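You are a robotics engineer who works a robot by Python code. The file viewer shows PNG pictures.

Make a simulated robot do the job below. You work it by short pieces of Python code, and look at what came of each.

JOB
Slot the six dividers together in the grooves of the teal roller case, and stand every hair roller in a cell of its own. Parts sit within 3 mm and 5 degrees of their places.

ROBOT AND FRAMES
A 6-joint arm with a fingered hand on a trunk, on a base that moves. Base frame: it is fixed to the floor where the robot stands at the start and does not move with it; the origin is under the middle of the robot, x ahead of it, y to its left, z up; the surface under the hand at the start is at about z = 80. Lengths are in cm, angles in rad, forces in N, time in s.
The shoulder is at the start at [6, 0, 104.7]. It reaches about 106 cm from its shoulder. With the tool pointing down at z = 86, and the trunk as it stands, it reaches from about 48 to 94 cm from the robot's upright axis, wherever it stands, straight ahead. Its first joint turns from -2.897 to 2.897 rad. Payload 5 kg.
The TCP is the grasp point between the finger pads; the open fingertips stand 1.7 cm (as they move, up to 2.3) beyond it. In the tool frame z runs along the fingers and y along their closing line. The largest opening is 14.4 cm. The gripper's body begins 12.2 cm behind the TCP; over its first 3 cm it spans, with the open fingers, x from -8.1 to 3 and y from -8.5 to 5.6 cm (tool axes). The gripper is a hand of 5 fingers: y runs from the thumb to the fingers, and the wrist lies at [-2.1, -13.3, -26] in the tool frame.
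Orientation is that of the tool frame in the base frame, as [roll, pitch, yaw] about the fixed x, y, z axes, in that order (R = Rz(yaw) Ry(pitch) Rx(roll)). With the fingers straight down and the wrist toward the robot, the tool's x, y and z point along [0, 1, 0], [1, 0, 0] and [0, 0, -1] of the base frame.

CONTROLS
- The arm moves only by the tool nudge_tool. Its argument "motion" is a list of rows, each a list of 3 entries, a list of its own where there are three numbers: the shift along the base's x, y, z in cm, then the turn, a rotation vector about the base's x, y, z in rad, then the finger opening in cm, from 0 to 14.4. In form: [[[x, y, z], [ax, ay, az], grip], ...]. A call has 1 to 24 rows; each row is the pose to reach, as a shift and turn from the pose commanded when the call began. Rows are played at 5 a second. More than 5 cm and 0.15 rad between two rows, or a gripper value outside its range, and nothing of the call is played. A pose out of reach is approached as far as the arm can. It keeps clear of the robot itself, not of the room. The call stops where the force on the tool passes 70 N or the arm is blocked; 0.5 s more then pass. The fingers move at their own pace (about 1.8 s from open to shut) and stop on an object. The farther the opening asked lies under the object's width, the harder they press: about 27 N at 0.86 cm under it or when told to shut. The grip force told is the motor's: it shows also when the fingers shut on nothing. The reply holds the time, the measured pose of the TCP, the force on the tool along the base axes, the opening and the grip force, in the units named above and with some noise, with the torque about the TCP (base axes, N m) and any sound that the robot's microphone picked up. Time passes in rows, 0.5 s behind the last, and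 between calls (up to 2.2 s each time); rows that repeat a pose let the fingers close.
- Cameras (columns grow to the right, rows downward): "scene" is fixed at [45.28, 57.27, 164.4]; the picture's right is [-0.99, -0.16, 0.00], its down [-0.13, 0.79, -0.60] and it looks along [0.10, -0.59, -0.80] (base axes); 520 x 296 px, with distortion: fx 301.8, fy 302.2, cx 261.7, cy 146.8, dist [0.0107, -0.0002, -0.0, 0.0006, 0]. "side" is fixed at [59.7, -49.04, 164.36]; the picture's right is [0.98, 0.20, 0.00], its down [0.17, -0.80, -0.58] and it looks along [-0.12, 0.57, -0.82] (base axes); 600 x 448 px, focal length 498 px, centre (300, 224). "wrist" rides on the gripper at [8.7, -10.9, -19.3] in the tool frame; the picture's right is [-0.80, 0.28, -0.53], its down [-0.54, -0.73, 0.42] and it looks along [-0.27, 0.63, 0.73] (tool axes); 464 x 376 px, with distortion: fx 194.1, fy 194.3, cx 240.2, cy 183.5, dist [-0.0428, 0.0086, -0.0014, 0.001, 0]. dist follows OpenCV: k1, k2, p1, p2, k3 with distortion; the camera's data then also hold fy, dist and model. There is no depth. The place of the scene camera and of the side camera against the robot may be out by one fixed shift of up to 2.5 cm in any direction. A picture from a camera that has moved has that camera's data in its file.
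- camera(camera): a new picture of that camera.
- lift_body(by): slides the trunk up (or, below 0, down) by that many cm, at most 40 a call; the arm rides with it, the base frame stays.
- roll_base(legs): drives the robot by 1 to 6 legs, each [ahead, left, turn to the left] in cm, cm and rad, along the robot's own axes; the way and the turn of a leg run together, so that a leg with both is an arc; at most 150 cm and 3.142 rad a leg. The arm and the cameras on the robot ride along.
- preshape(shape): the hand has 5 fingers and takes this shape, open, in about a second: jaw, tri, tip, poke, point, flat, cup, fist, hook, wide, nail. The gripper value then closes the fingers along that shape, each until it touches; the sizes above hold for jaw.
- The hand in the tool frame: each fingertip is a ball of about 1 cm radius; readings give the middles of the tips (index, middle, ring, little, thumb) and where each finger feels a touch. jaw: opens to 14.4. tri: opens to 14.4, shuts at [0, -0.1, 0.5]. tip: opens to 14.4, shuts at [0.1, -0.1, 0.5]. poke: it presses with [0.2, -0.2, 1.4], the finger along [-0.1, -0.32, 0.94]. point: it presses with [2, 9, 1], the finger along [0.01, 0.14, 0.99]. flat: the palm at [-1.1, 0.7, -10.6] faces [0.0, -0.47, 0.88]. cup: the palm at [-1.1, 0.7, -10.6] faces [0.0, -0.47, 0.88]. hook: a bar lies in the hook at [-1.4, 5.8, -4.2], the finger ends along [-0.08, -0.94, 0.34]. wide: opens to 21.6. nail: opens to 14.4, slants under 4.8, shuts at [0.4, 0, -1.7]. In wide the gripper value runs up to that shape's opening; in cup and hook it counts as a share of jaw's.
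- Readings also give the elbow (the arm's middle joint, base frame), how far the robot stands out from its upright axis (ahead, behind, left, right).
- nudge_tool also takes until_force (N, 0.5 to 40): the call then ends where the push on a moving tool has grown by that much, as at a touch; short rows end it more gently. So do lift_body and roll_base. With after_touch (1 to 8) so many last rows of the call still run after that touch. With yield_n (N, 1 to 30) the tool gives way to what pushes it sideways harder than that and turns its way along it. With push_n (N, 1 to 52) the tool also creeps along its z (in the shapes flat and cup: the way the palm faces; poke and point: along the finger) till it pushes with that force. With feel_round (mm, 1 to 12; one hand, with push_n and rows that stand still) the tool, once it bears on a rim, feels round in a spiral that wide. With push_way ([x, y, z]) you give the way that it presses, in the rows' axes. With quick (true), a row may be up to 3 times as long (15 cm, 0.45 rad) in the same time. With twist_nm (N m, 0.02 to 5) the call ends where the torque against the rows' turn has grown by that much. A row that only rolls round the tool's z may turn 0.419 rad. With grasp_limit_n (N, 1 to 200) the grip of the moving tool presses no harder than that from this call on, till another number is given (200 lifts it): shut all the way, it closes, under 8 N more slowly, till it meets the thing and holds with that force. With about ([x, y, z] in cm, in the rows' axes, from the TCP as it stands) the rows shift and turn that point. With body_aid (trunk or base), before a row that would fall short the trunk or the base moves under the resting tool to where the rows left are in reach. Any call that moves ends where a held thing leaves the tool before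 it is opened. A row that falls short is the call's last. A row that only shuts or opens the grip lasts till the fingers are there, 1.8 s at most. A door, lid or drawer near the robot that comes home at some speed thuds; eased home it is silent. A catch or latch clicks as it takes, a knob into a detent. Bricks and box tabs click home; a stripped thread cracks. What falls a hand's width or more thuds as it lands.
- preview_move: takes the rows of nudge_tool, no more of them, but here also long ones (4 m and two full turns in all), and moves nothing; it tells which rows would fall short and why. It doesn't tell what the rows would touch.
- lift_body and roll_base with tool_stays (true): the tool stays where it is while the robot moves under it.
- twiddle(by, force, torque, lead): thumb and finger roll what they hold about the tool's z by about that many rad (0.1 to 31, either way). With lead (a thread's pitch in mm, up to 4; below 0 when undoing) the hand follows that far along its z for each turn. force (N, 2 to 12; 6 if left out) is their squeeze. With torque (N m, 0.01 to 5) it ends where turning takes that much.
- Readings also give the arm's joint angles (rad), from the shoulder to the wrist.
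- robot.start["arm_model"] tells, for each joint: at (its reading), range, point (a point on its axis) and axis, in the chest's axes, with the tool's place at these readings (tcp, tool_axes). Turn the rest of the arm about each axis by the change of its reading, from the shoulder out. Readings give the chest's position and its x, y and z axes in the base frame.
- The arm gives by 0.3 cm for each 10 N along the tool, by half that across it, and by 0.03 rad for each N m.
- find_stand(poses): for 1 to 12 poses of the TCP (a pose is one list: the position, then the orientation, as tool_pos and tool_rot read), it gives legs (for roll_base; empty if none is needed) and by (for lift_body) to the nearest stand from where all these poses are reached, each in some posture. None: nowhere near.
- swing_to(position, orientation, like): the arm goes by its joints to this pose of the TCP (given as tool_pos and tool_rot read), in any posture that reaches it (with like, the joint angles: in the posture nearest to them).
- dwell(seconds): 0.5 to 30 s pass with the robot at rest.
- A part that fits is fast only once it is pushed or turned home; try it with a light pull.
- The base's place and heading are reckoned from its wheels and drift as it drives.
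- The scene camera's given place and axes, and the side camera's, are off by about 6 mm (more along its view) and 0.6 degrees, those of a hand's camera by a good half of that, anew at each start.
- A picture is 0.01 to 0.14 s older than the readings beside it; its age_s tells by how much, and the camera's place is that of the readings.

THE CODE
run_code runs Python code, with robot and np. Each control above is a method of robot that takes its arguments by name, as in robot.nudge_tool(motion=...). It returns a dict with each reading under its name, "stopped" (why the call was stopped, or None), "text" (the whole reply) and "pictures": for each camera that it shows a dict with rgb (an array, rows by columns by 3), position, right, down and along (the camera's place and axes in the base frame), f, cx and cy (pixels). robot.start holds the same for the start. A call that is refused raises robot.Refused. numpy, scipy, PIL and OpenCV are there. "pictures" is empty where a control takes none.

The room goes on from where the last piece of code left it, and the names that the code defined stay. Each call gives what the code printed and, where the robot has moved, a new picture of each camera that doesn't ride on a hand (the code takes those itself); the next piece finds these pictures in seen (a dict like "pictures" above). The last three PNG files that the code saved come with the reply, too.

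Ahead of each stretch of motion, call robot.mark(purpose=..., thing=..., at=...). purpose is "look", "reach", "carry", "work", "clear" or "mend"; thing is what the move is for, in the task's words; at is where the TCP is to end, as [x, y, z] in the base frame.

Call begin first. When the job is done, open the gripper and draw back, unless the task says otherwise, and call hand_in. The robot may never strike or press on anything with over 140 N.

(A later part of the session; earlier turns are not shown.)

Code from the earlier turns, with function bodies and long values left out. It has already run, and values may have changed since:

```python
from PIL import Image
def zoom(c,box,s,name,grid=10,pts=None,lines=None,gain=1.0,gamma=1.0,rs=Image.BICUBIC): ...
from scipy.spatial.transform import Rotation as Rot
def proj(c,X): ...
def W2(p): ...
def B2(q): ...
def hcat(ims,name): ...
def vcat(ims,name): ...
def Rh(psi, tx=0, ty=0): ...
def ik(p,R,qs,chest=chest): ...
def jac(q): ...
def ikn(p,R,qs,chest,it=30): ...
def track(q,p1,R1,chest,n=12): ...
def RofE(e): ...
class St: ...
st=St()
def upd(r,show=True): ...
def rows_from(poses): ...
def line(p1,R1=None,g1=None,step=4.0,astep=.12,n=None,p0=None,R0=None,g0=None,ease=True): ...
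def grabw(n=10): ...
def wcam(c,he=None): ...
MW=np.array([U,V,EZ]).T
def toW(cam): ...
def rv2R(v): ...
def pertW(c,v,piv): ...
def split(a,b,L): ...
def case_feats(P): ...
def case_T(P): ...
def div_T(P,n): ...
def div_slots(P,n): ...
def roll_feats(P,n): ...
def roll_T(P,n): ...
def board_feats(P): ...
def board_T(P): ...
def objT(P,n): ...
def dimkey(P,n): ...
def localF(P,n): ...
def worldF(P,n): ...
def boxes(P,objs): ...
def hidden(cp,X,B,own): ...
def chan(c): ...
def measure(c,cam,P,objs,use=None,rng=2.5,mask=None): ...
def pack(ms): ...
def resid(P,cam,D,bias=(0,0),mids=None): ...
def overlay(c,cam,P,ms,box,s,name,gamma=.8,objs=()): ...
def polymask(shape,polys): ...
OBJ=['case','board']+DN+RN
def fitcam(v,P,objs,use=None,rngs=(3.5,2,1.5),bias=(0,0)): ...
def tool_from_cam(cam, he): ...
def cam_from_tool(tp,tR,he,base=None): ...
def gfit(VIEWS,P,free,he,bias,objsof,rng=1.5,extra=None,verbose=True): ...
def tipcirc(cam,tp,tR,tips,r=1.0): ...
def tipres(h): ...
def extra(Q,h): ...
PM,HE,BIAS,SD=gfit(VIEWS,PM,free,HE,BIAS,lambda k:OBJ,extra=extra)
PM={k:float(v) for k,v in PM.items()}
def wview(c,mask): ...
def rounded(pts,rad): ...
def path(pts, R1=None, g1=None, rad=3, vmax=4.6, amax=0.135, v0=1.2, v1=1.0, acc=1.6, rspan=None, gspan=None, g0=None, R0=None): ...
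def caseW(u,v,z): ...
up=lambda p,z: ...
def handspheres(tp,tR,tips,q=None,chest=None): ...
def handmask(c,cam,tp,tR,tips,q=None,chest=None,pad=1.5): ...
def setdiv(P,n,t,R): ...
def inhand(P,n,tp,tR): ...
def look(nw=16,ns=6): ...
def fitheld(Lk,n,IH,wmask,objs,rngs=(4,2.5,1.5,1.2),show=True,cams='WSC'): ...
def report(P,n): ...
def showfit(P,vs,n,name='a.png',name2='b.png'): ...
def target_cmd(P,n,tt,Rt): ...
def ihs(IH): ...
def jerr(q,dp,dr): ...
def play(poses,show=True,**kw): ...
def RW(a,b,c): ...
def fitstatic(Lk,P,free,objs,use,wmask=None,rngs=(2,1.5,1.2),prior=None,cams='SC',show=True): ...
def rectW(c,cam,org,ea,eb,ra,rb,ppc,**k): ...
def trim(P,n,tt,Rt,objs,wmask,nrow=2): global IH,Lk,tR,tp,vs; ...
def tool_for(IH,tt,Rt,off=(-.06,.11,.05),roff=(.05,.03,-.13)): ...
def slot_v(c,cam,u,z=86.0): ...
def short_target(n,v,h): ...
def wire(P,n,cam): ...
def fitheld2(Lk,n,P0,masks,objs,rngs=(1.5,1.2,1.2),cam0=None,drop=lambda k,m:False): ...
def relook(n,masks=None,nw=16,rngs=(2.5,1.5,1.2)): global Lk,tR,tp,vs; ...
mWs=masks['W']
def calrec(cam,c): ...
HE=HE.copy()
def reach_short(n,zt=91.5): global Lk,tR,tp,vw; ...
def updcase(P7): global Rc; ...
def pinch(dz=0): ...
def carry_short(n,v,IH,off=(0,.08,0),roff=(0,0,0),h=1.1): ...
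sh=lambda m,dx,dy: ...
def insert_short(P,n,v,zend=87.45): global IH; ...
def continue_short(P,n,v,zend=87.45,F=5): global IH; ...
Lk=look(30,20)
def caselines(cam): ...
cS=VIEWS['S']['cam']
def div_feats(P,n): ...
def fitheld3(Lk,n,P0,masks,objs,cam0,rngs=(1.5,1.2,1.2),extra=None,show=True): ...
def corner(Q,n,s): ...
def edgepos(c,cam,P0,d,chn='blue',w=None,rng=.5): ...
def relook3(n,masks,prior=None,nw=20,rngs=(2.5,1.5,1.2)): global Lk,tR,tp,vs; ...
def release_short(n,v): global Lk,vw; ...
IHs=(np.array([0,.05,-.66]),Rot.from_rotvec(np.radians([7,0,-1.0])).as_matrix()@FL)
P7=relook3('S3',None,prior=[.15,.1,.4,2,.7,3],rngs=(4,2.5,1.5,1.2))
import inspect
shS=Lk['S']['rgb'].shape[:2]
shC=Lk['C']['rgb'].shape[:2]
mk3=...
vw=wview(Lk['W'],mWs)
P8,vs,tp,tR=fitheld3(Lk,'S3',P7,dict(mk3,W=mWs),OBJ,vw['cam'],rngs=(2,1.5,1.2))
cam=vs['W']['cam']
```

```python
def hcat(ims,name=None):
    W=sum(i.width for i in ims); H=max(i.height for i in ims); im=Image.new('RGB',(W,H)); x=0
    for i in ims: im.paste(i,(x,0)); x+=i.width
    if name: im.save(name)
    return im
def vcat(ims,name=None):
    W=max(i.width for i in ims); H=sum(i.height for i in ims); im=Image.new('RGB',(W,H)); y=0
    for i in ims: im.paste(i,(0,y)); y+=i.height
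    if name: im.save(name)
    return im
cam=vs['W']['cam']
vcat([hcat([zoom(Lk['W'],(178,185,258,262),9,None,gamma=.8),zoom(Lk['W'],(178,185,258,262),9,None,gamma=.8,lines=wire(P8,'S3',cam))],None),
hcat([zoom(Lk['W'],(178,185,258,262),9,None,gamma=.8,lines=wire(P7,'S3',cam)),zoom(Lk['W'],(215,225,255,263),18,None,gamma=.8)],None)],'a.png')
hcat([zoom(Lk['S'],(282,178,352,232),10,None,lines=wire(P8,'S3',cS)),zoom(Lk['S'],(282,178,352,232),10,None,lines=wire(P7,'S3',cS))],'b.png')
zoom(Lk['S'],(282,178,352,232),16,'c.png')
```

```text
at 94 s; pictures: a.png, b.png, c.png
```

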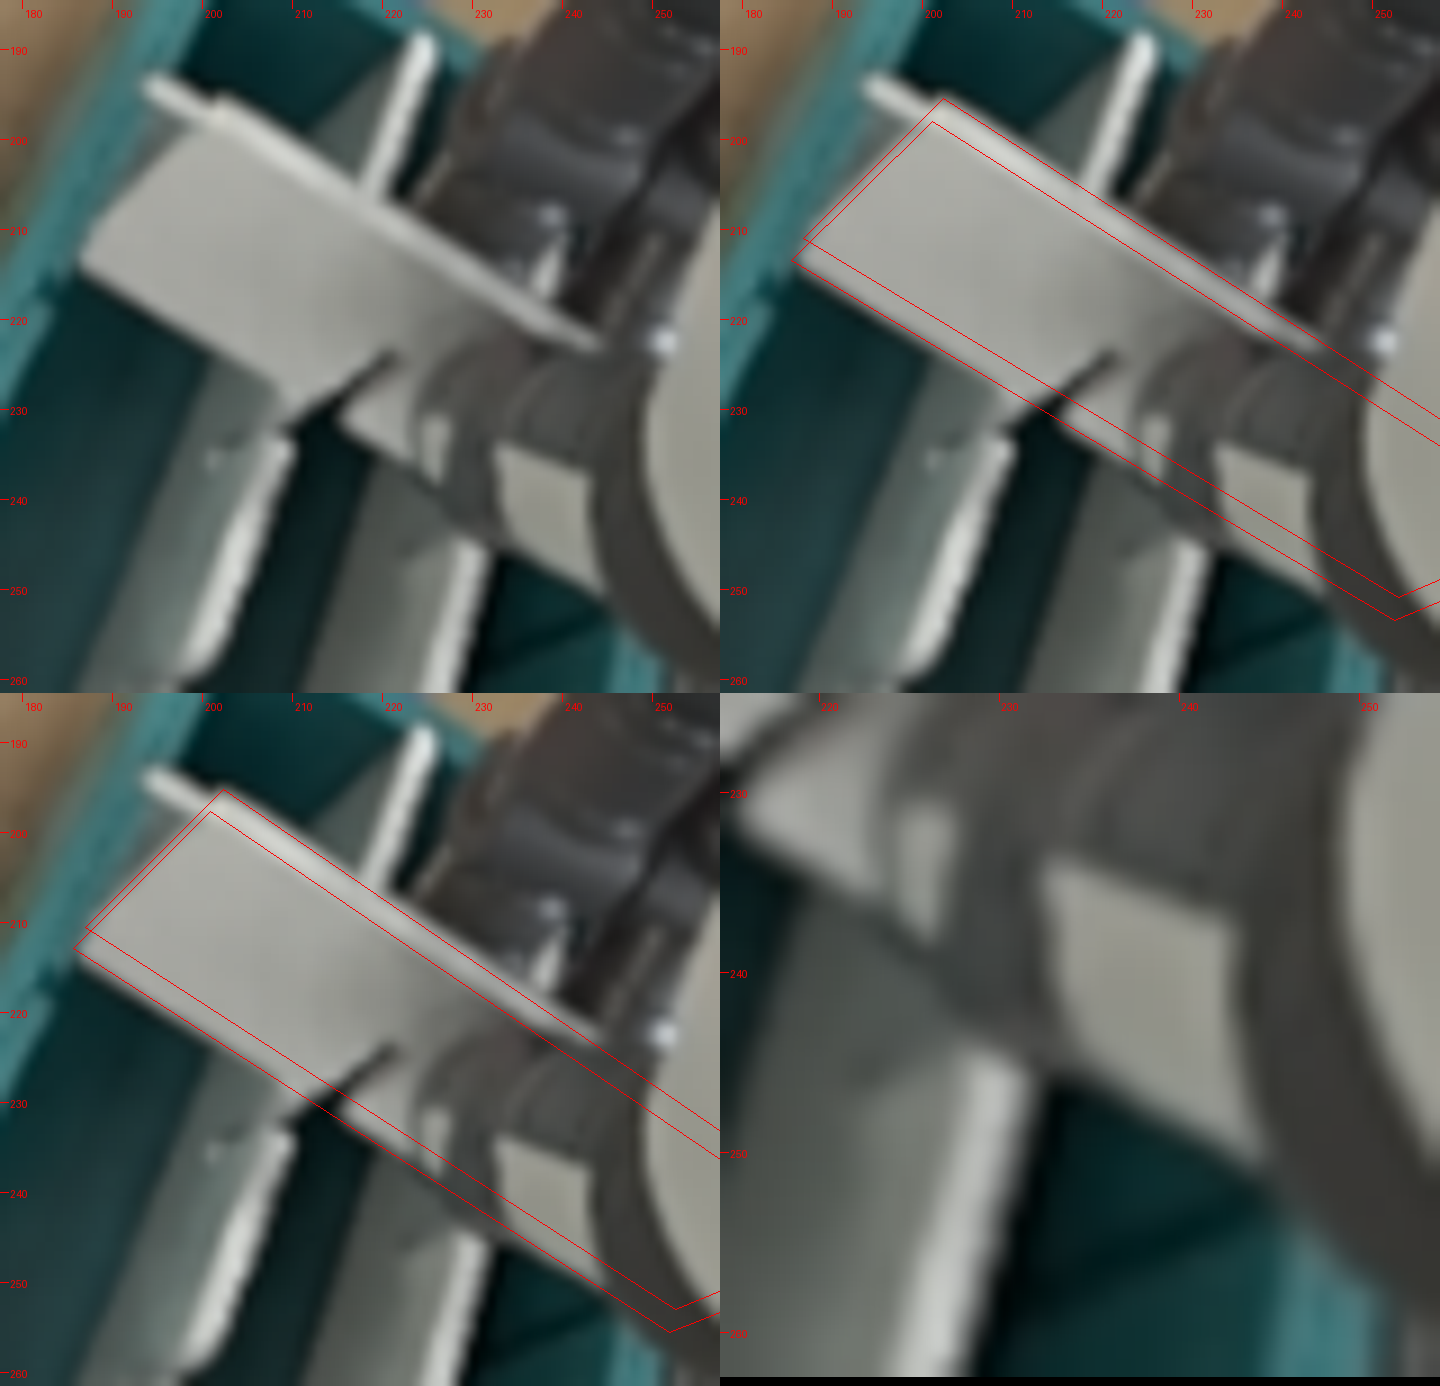

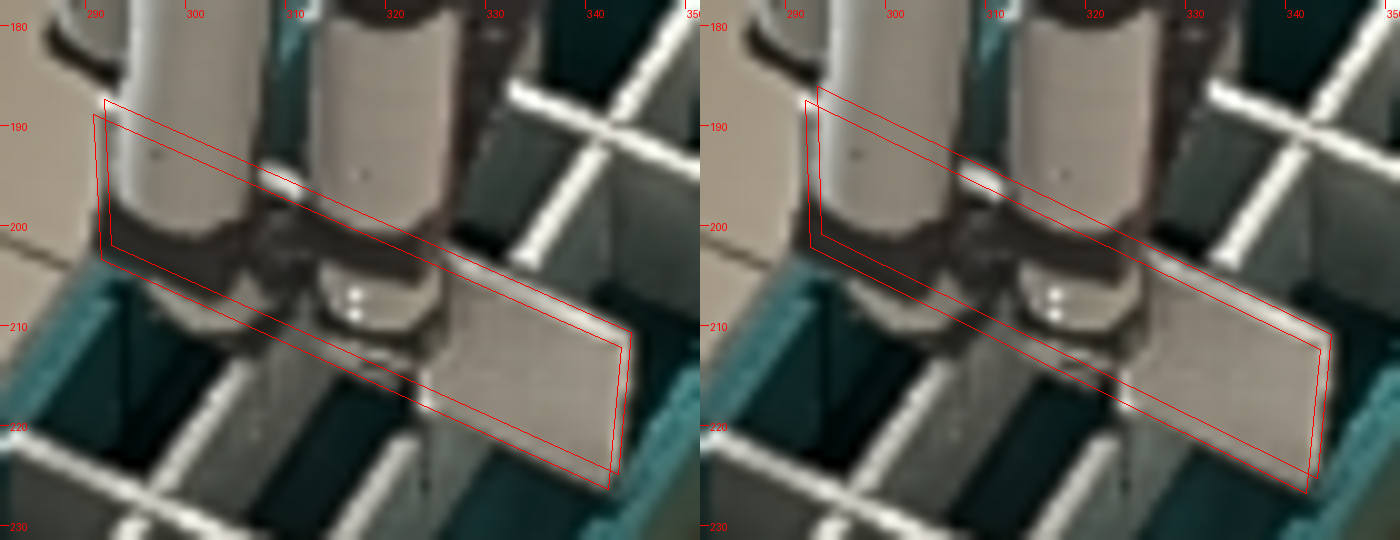

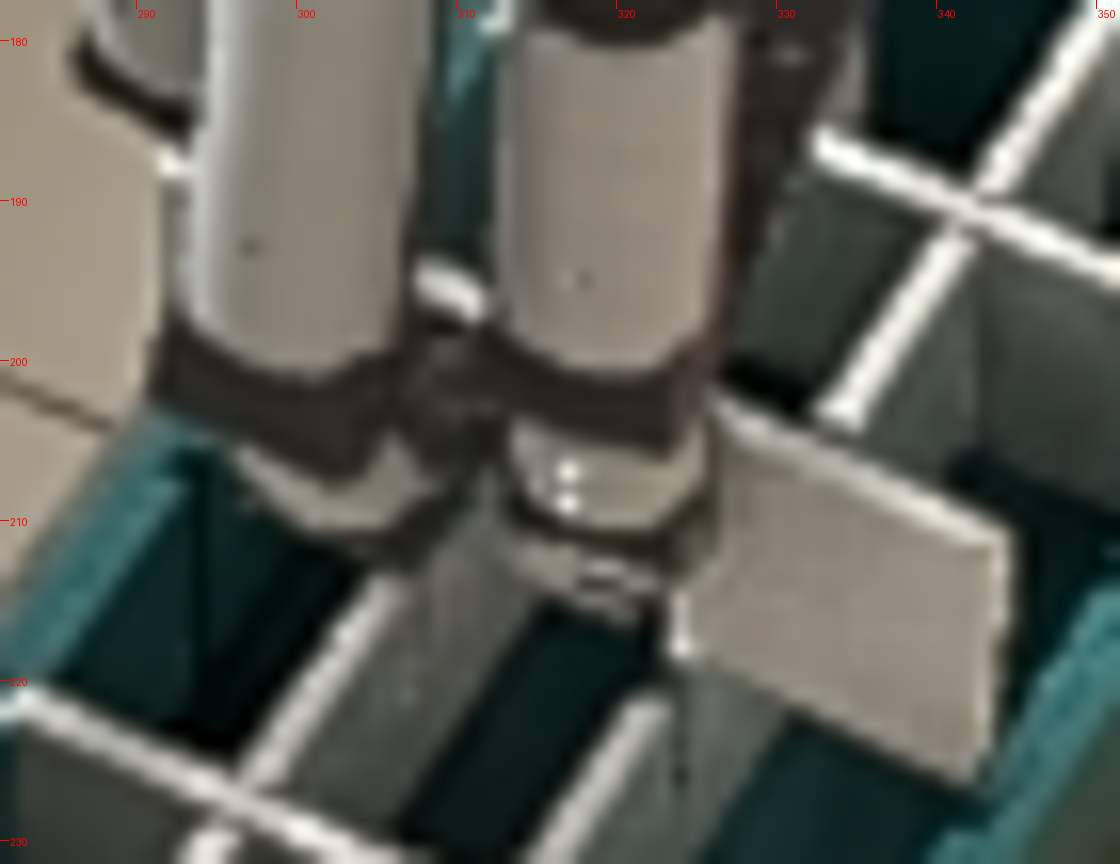

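```python
from scipy.ndimage import map_coordinates
def gray(c): 
    a=c['f32'] if 'f32' in c else c['rgb'].astype(float); return a.mean(2)
def prof(c,p,d,rng=3,st_=.1):
    s=np.arange(-rng,rng+1e-6,st_); P_=np.array(p)[None]+s[:,None]*np.array(d)[None]
    return s,map_coordinates(gray(c),[P_[:,1],P_[:,0]],order=3)
def topline_check(P,n,c,cam,ys,mode='ridge',edge=0):
    t,R=div_T(P,n); out=[]
    for y in ys:
        X=t+R@[edge,y,0]; p=proj(cam,X); q=proj(cam,X+R[:,1]*.1); d=(q-p)/np.linalg.norm(q-p); nn=np.array([-d[1],d[0]]); 
        if nn[1]<0: nn=-nn
        s,g=prof(c,p,nn,2.5)
        if mode=='ridge': k=np.argmax(g)
        else: k=np.argmax(np.gradient(g))
        out.append((y,p.round(1).tolist(),round(s[k],2),round(g.max())))
    return out
for o in topline_check(P8,'S3',Lk['S'],cS,[-5.35,-5.2,-1.8,-1.6,-1.4,2.5,3,3.5,4,4.5,5]): print(o)
t,R=div_T(P8,'S3'); print(R[:,0])
for e in(.2,):
    for o in topline_check(P8,'S3',Lk['W'],vs['W']['cam'],[-1,-.5,0,.5,1,1.5,2,2.5,3,3.5,4,4.5,5],'edge',e): print(o)
```

```text
(-5.35, [292.3, 188.6], np.float64(-0.6), 232)
(-5.2, [293.0, 188.9], np.float64(-0.8), 210)
(-1.8, [308.8, 195.9], np.float64(-0.6), 204)
(-1.6, [309.7, 196.3], np.float64(-0.7), 222)
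(-1.4, [310.7, 196.7], np.float64(-0.5), 226)
(2.5, [329.3, 204.9], np.float64(-0.3), 177)
(3, [331.7, 206.0], np.float64(-0.4), 166)
(3.5, [334.1, 207.1], np.float64(-0.3), 177)
(4, [336.6, 208.2], np.float64(-0.1), 196)
(4.5, [339.0, 209.2], np.float64(-0.1), 228)
(5, [341.5, 210.3], np.float64(0.0), 218)
[-0.03 -1.   -0.  ]
(-1, [247.0, 224.4], np.float64(2.5), 56)
(-0.5, [243.9, 222.3], np.float64(-0.3), 91)
(0, [240.7, 220.3], np.float64(-0.3), 110)
(0.5, [237.4, 218.2], np.float64(0.4), 148)
(1, [234.1, 216.0], np.float64(0.0), 143)
(1.5, [230.8, 213.9], np.float64(-0.2), 152)
(2, [227.4, 211.7], np.float64(-0.2), 148)
(2.5, [224.0, 209.5], np.float64(-0.3), 162)
(3, [220.5, 207.2], np.float64(-0.1), 173)
(3.5, [217.0, 205.0], np.float64(0.3), 171)
(4, [213.5, 202.7], np.float64(-0.2), 188)
(4.5, [209.9, 200.4], np.float64(-0.3), 199)
(5, [206.3, 198.0], np.float64(-0.4), 193)
at 94 s; pictures: none, as the robot has not moved
```

```python
def ridge_obs(P,n,c,cam,ys):
    t,R=div_T(P,n); out=[]
    for y in ys:
        X=t+R@[0,y,0]; p=proj(cam,X); q=proj(cam,X+R[:,1]*.1); d=(q-p)/np.linalg.norm(q-p); nn=np.array([-d[1],d[0]])
        if nn[1]<0: nn=-nn
        s,g=prof(c,p,nn,2.0,.05); out.append((y,p+s[np.argmax(g)]*nn,nn))
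    return out
def ridge_res(Q,n,cam,ob,sig=.3):
    t,R=div_T(Q,n); return [((proj(cam,t+R@[0,y,0])-p)@nn)/sig for y,p,nn in ob]
mW3=mWs&~polymask(mWs.shape,[[(219,200),(243,216),(240,224),(216,209)]])
ob=ridge_obs(P8,'S3',Lk['S'],cS,[-5.35,-1.7,-1.5])
P8,vs,tp,tR=fitheld3(Lk,'S3',P8,dict(mk3,W=mW3),OBJ,vs['W']['cam'],rngs=(1.2,1.2),extra=lambda Q,T:ridge_res(Q,'S3',cS,ob))
IH=inhand(P8,'S3',tp,tR)
p1,R1=target_cmd(P8,'S3',*short_target('S3',-2.05,.25)); print(W2(p1)-W2(st.cp),np.degrees(MW.T@Rot.from_matrix(R1@st.cR.T).as_rotvec()))
robot.mark(purpose='carry',thing='short divider',at=(p1-[0,0,2.4]).round(1).tolist())
r=play(line(p1,R1,0,n=2,ease=False)); r=upd(robot.dwell(seconds=.5),False); print(r['mean force'])
mk3b={'S':sh(mk3['S'],0,2),'C':sh(mk3['C'],0,1)}
P7=relook3('S3',mk3b,prior=[.1,.1,.1,1,.7,.7])
```

```text
cost 197.9 tool [ 0.17 -1.92 90.65] n {'W': 13, 'S': 10, 'C': 12}
   bot+ [5.409, -2.187, 87.061]
   bot- [-5.654, -1.842, 86.888]
   top+ [5.341, -2.196, 91.439]
   top- [-5.723, -1.851, 91.266]
   lean (about u,v) deg [ 0.11 -0.9 ] yaw rel -91.78
   sd [0.01 0.01 0.02] [0.19 0.23 0.16] IH [-0.2   0.15 -0.69  7.06  0.82  0.85]
[ 0.18 -0.02 -0.74] [-0.13  0.9   1.78]
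t 94.9 stop  | uvz [ 0.5  -1.93 89.85] cmd [ 0.36 -2.09 89.97] rot err [-0.23 -0.04 -0.12] F [-0.09  0.29 -0.9 ] T [-0.   -0.06  0.04] open 0.18 grip 27.2 
[-0.2, 0.1, 0.18]
cost 191.2 tool [ 0.35 -1.96 89.86] n {'W': 10, 'S': 12, 'C': 12}
   bot+ [5.5, -2.081, 86.125]
   bot- [-5.569, -2.145, 86.265]
   top+ [5.555, -2.019, 90.502]
   top- [-5.514, -2.083, 90.643]
   lean (about u,v) deg [-0.81  0.73] yaw rel -89.67
   sd [0.01 0.02 0.02] [0.25 0.25 0.18] IH [-0.18  0.14 -0.69  6.62  0.07  0.27]
at 95 s; pictures: scene, side, a.png, b.png
```

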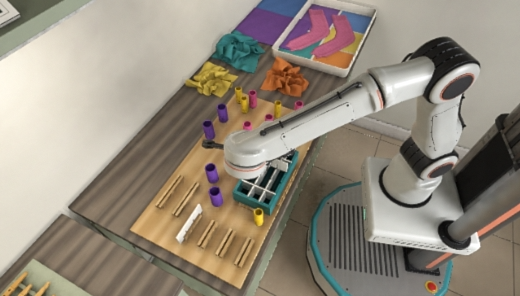

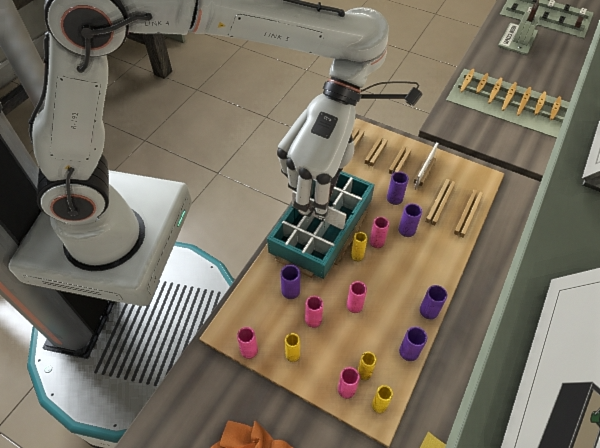

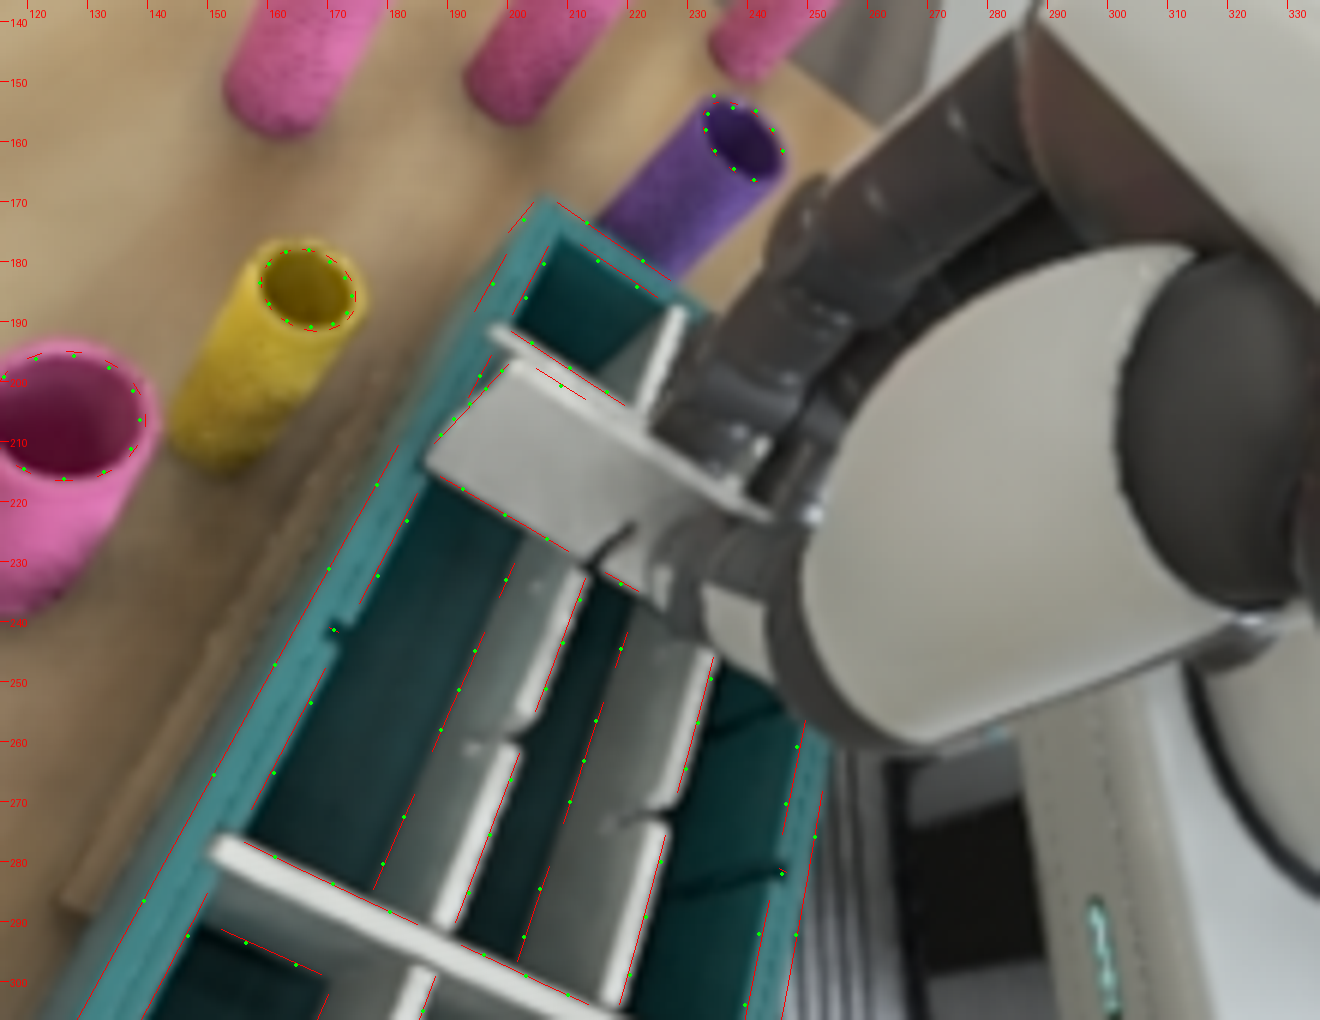

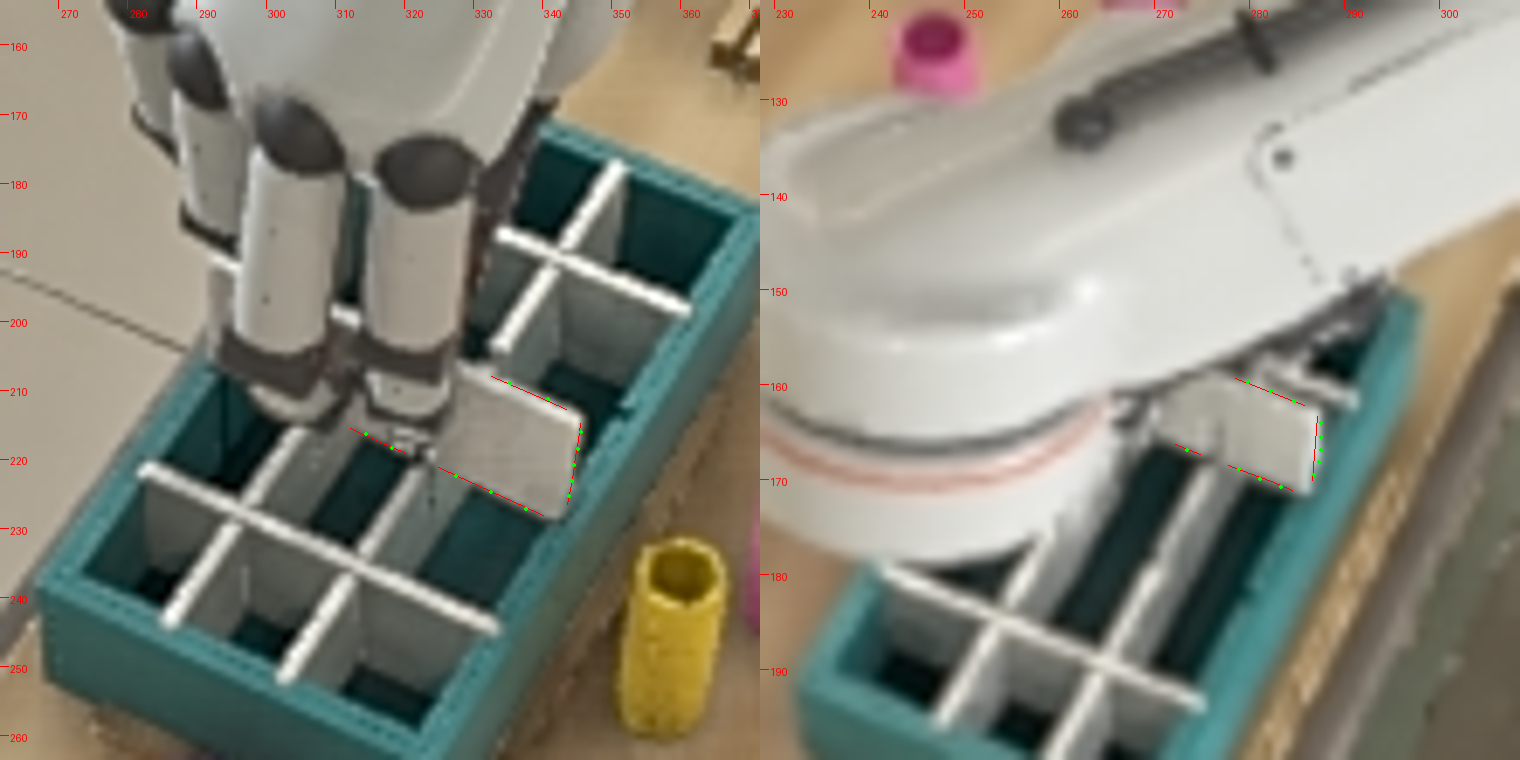

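```python
for o in topline_check(P7,'S3',Lk['S'],cS,[-5.35,-5.2,-5,-4.8,-1.8,-1.6,-1.4,-1.2,3,3.5,4,4.5,5]): print(o)
ob=ridge_obs(P7,'S3',Lk['S'],cS,[-5.2,-4.9,-1.5,-1.3])
i0=ihs(IH)
P8,vs,tp,tR=fitheld3(Lk,'S3',P7,dict(mk3b,W=mW3),OBJ,vs['W']['cam'],rngs=(1.2,1.2),extra=lambda Q,T:np.r_[ridge_res(Q,'S3',cS,ob),(ihs(inhand(Q,'S3',*T))-i0)/np.array([.05,.05,.05,.5,.4,.4])])
hcat([zoom(Lk['S'],(282,180,352,234),10,None,lines=wire(P8,'S3',cS)),zoom(Lk['W'],(178,185,258,262),9,None,gamma=.8,lines=wire(P8,'S3',vs['W']['cam']))],'b.png')
```

```text
(-5.35, [292.9, 191.5], np.float64(-0.5), 223)
(-5.2, [293.6, 191.8], np.float64(-0.5), 215)
(-5, [294.6, 192.2], np.float64(-0.3), 226)
(-4.8, [295.5, 192.6], np.float64(-0.4), 237)
(-1.8, [309.7, 198.8], np.float64(-0.5), 177)
(-1.6, [310.6, 199.2], np.float64(-0.3), 199)
(-1.4, [311.6, 199.6], np.float64(-0.4), 205)
(-1.2, [312.5, 200.1], np.float64(-0.4), 220)
(3, [332.8, 209.0], np.float64(0.0), 199)
(3.5, [335.2, 210.1], np.float64(-0.2), 185)
(4, [337.7, 211.1], np.float64(-0.1), 185)
(4.5, [340.2, 212.2], np.float64(0.0), 217)
(5, [342.6, 213.3], np.float64(0.0), 229)
cost 189.1 tool [ 0.35 -1.95 89.87] n {'W': 12, 'S': 12, 'C': 12}
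   bot+ [5.495, -2.087, 86.142]
   bot- [-5.574, -2.106, 86.297]
   top+ [5.557, -2.044, 90.52]
   top- [-5.512, -2.064, 90.675]
   lean (about u,v) deg [-0.56  0.8 ] yaw rel -89.9
   sd [0.01 0.01 0.01] [0.19 0.18 0.14] IH [-0.18  0.16 -0.71  6.87 -0.01  0.49]
at 95 s; pictures: b.png
```

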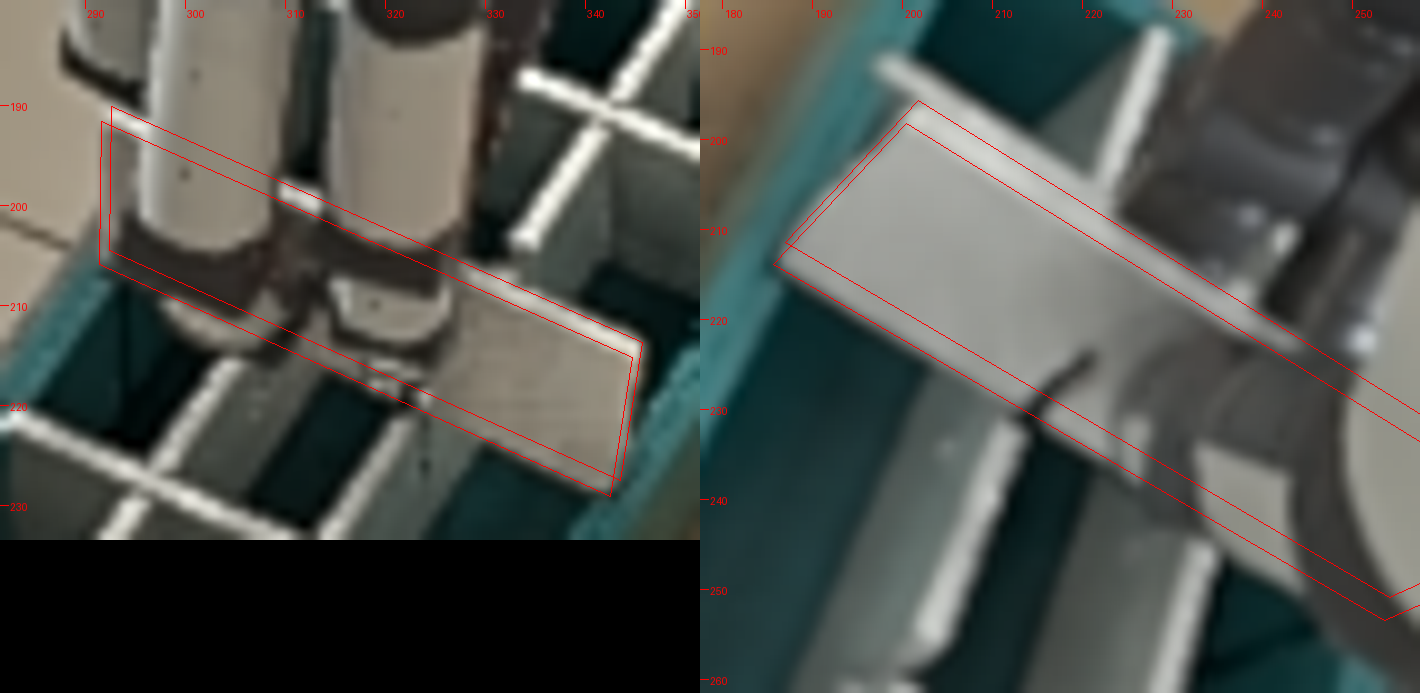

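```python
P8['S3b']=np.radians(.5)
robot.mark(purpose='work',thing='short divider',at=(st.cp-[0,0,2.3]).round(1).tolist())
r=continue_short(P8,'S3',-2.05,zend=87.55,F=4)
```

```text
[-0.02  0.01  0.03]
2.348991685571221
t 97.7 stop  | uvz [ 0.48 -1.97 87.55] cmd [ 0.35 -2.08 87.65] rot err [-0.1   0.13 -0.14] F [ 0.66 -0.11  0.1 ] T [0.01 0.04 0.03] open 0.23 grip 26.1 
[[1.07, 0.91, 0.51], [-1.42, 0.87, 0.34], [-3.65, -0.66, -9.26], [-5.33, -0.77, -10.05], [-0.12, -0.98, 0.3]] [[1.11, 0.18, 0.39], [-1.36, 0.18, 0.44], None, None, [-0.09, -0.22, 0.44]]
at 98 s; pictures: scene, side
```

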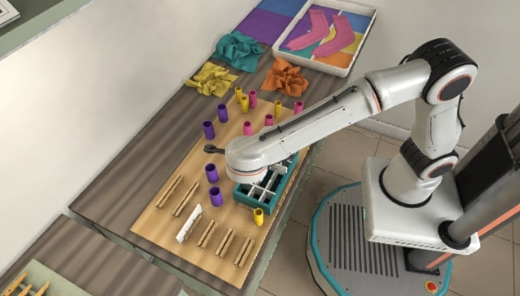

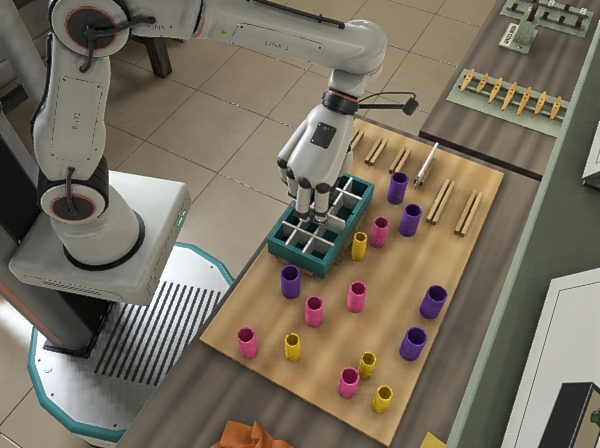

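```python
Lk=look(12,6); vw=wview(Lk['W'],mWs); fitcam(vw,PM,OBJ,use=[o for o in OBJ if o!='S3'],bias=BIAS[2]); tp,tR=tool_from_cam(vw['cam'],HE); P0=dict(PM); setdiv(P0,'S3',tp+tR@IH[0],tR@IH[1]); report(P0,'S3')
hcat([zoom(Lk['S'],(282,185,352,239),10,None,lines=wire(P0,'S3',cS)),zoom(Lk['W'],(178,185,258,262),9,None,gamma=.8,lines=wire(P0,'S3',vw['cam']))],'b.png')
```

```text
bot+ [5.546, -2.038, 83.938]
   bot- [-5.524, -2.059, 83.988]
   top+ [5.566, -2.037, 88.316]
   top- [-5.504, -2.058, 88.367]
   lean (about u,v) deg [-0.01  0.26] yaw rel -89.89
at 98 s; pictures: b.png
```

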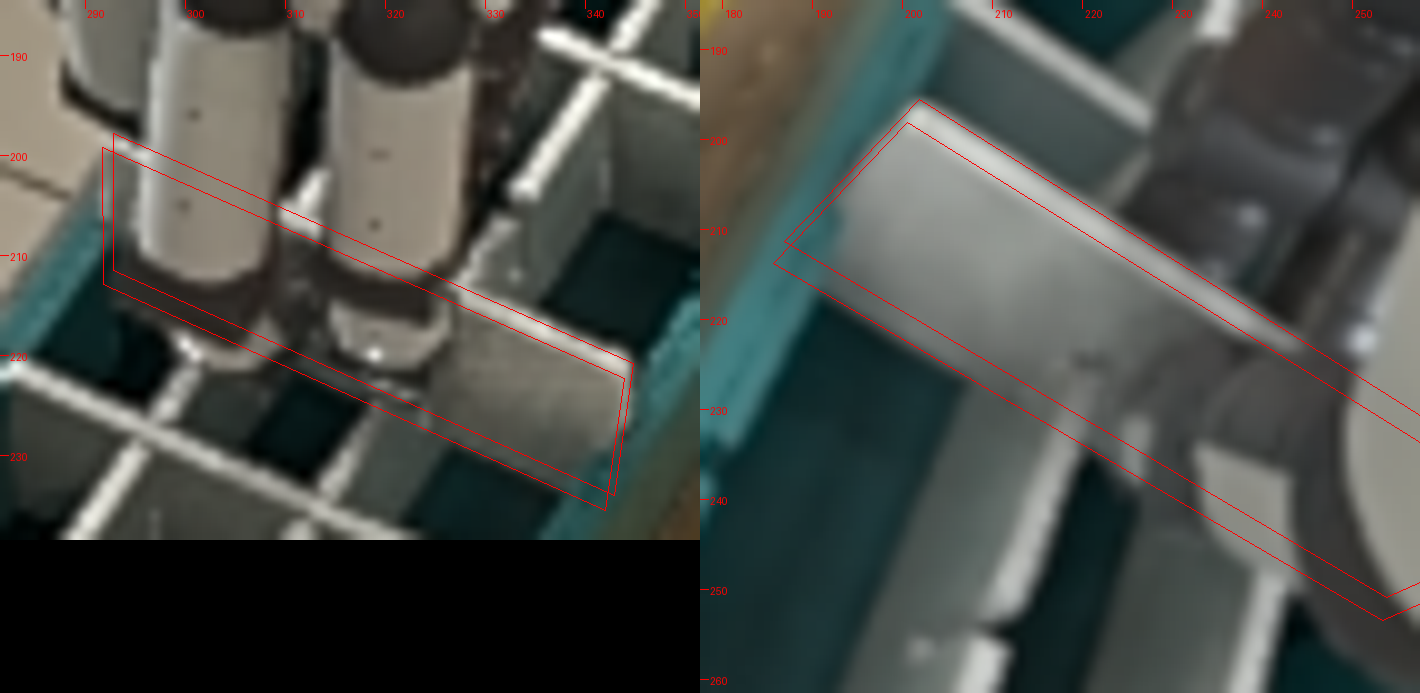

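```python
release_short('S3',-2.05)
```

```text
t 99.0 stop  | uvz [ 0.48 -1.97 87.56] cmd [ 0.35 -2.08 87.65] rot err [ 0.01  0.24 -0.19] F [-0.56  0.46 -0.5 ] T [ 0.03 -0.03  0.  ] open 1.07 grip 0.1 
[[1.14, 1.42, 0.43], [-1.27, 1.39, 0.6], [-3.63, -0.89, -8.66], [-5.2, -1.08, -9.43], [0.06, -1.55, 0.41]] None
at 99 s; pictures: scene, side, a.png, b.png
```

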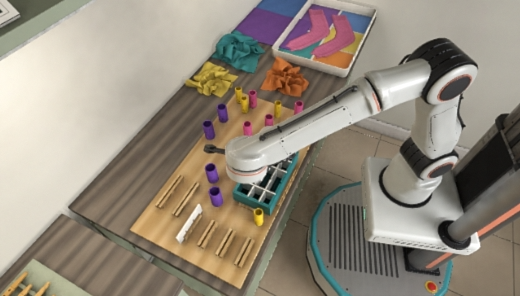

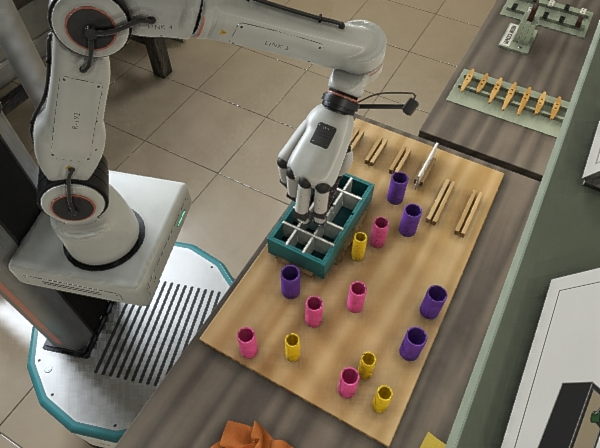

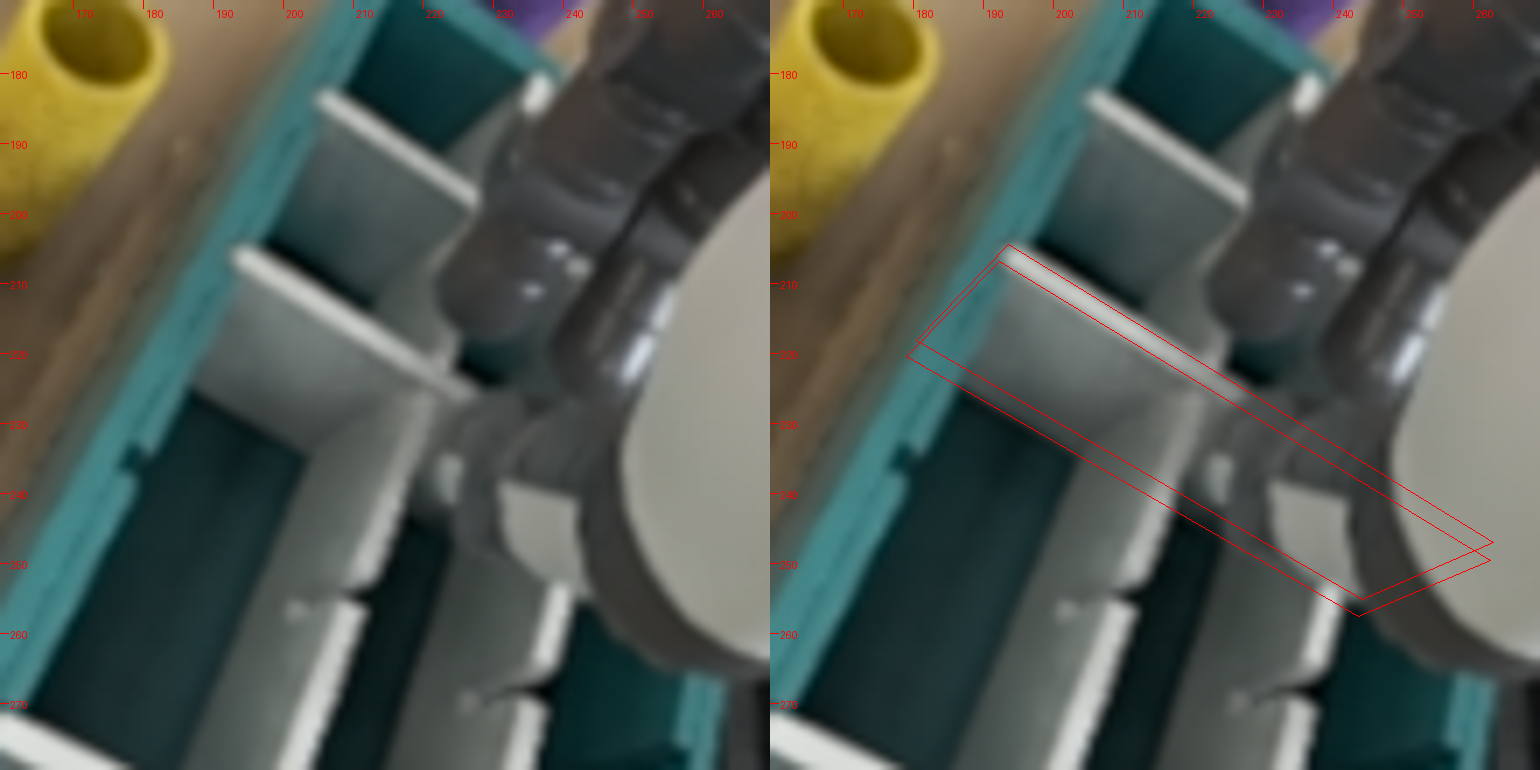

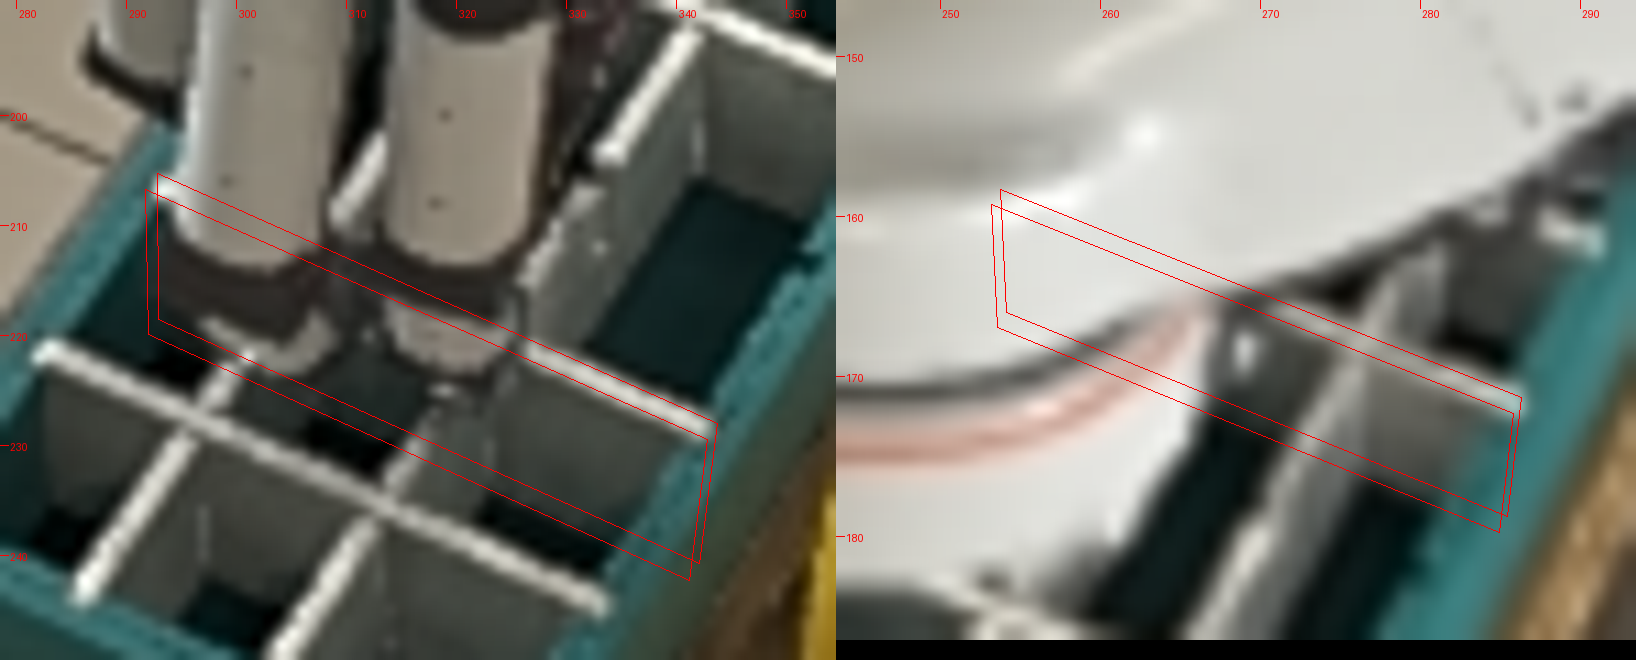

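```python
print(ihs(IHs))
r=reach_short('S4')
```

```text
[ 0.    0.05 -0.66  7.    0.   -1.  ]
15
t 102.5 stop  | uvz [13.25 23.69 84.63] cmd [13.21 23.47 84.71] rot err [-0.06 -0.02  0.01] F [-0.51 -0.05  0.4 ] T [ 0.01 -0.04 -0.02] open 1.78 grip 0.0 
[13.19 23.69 84.79] [-0.04 -0.13  0.03] 79 [-0.17  0.12 -0.49  7.57  0.03 -0.9 ]
at 102 s; pictures: scene, side, a.png, b.png
```

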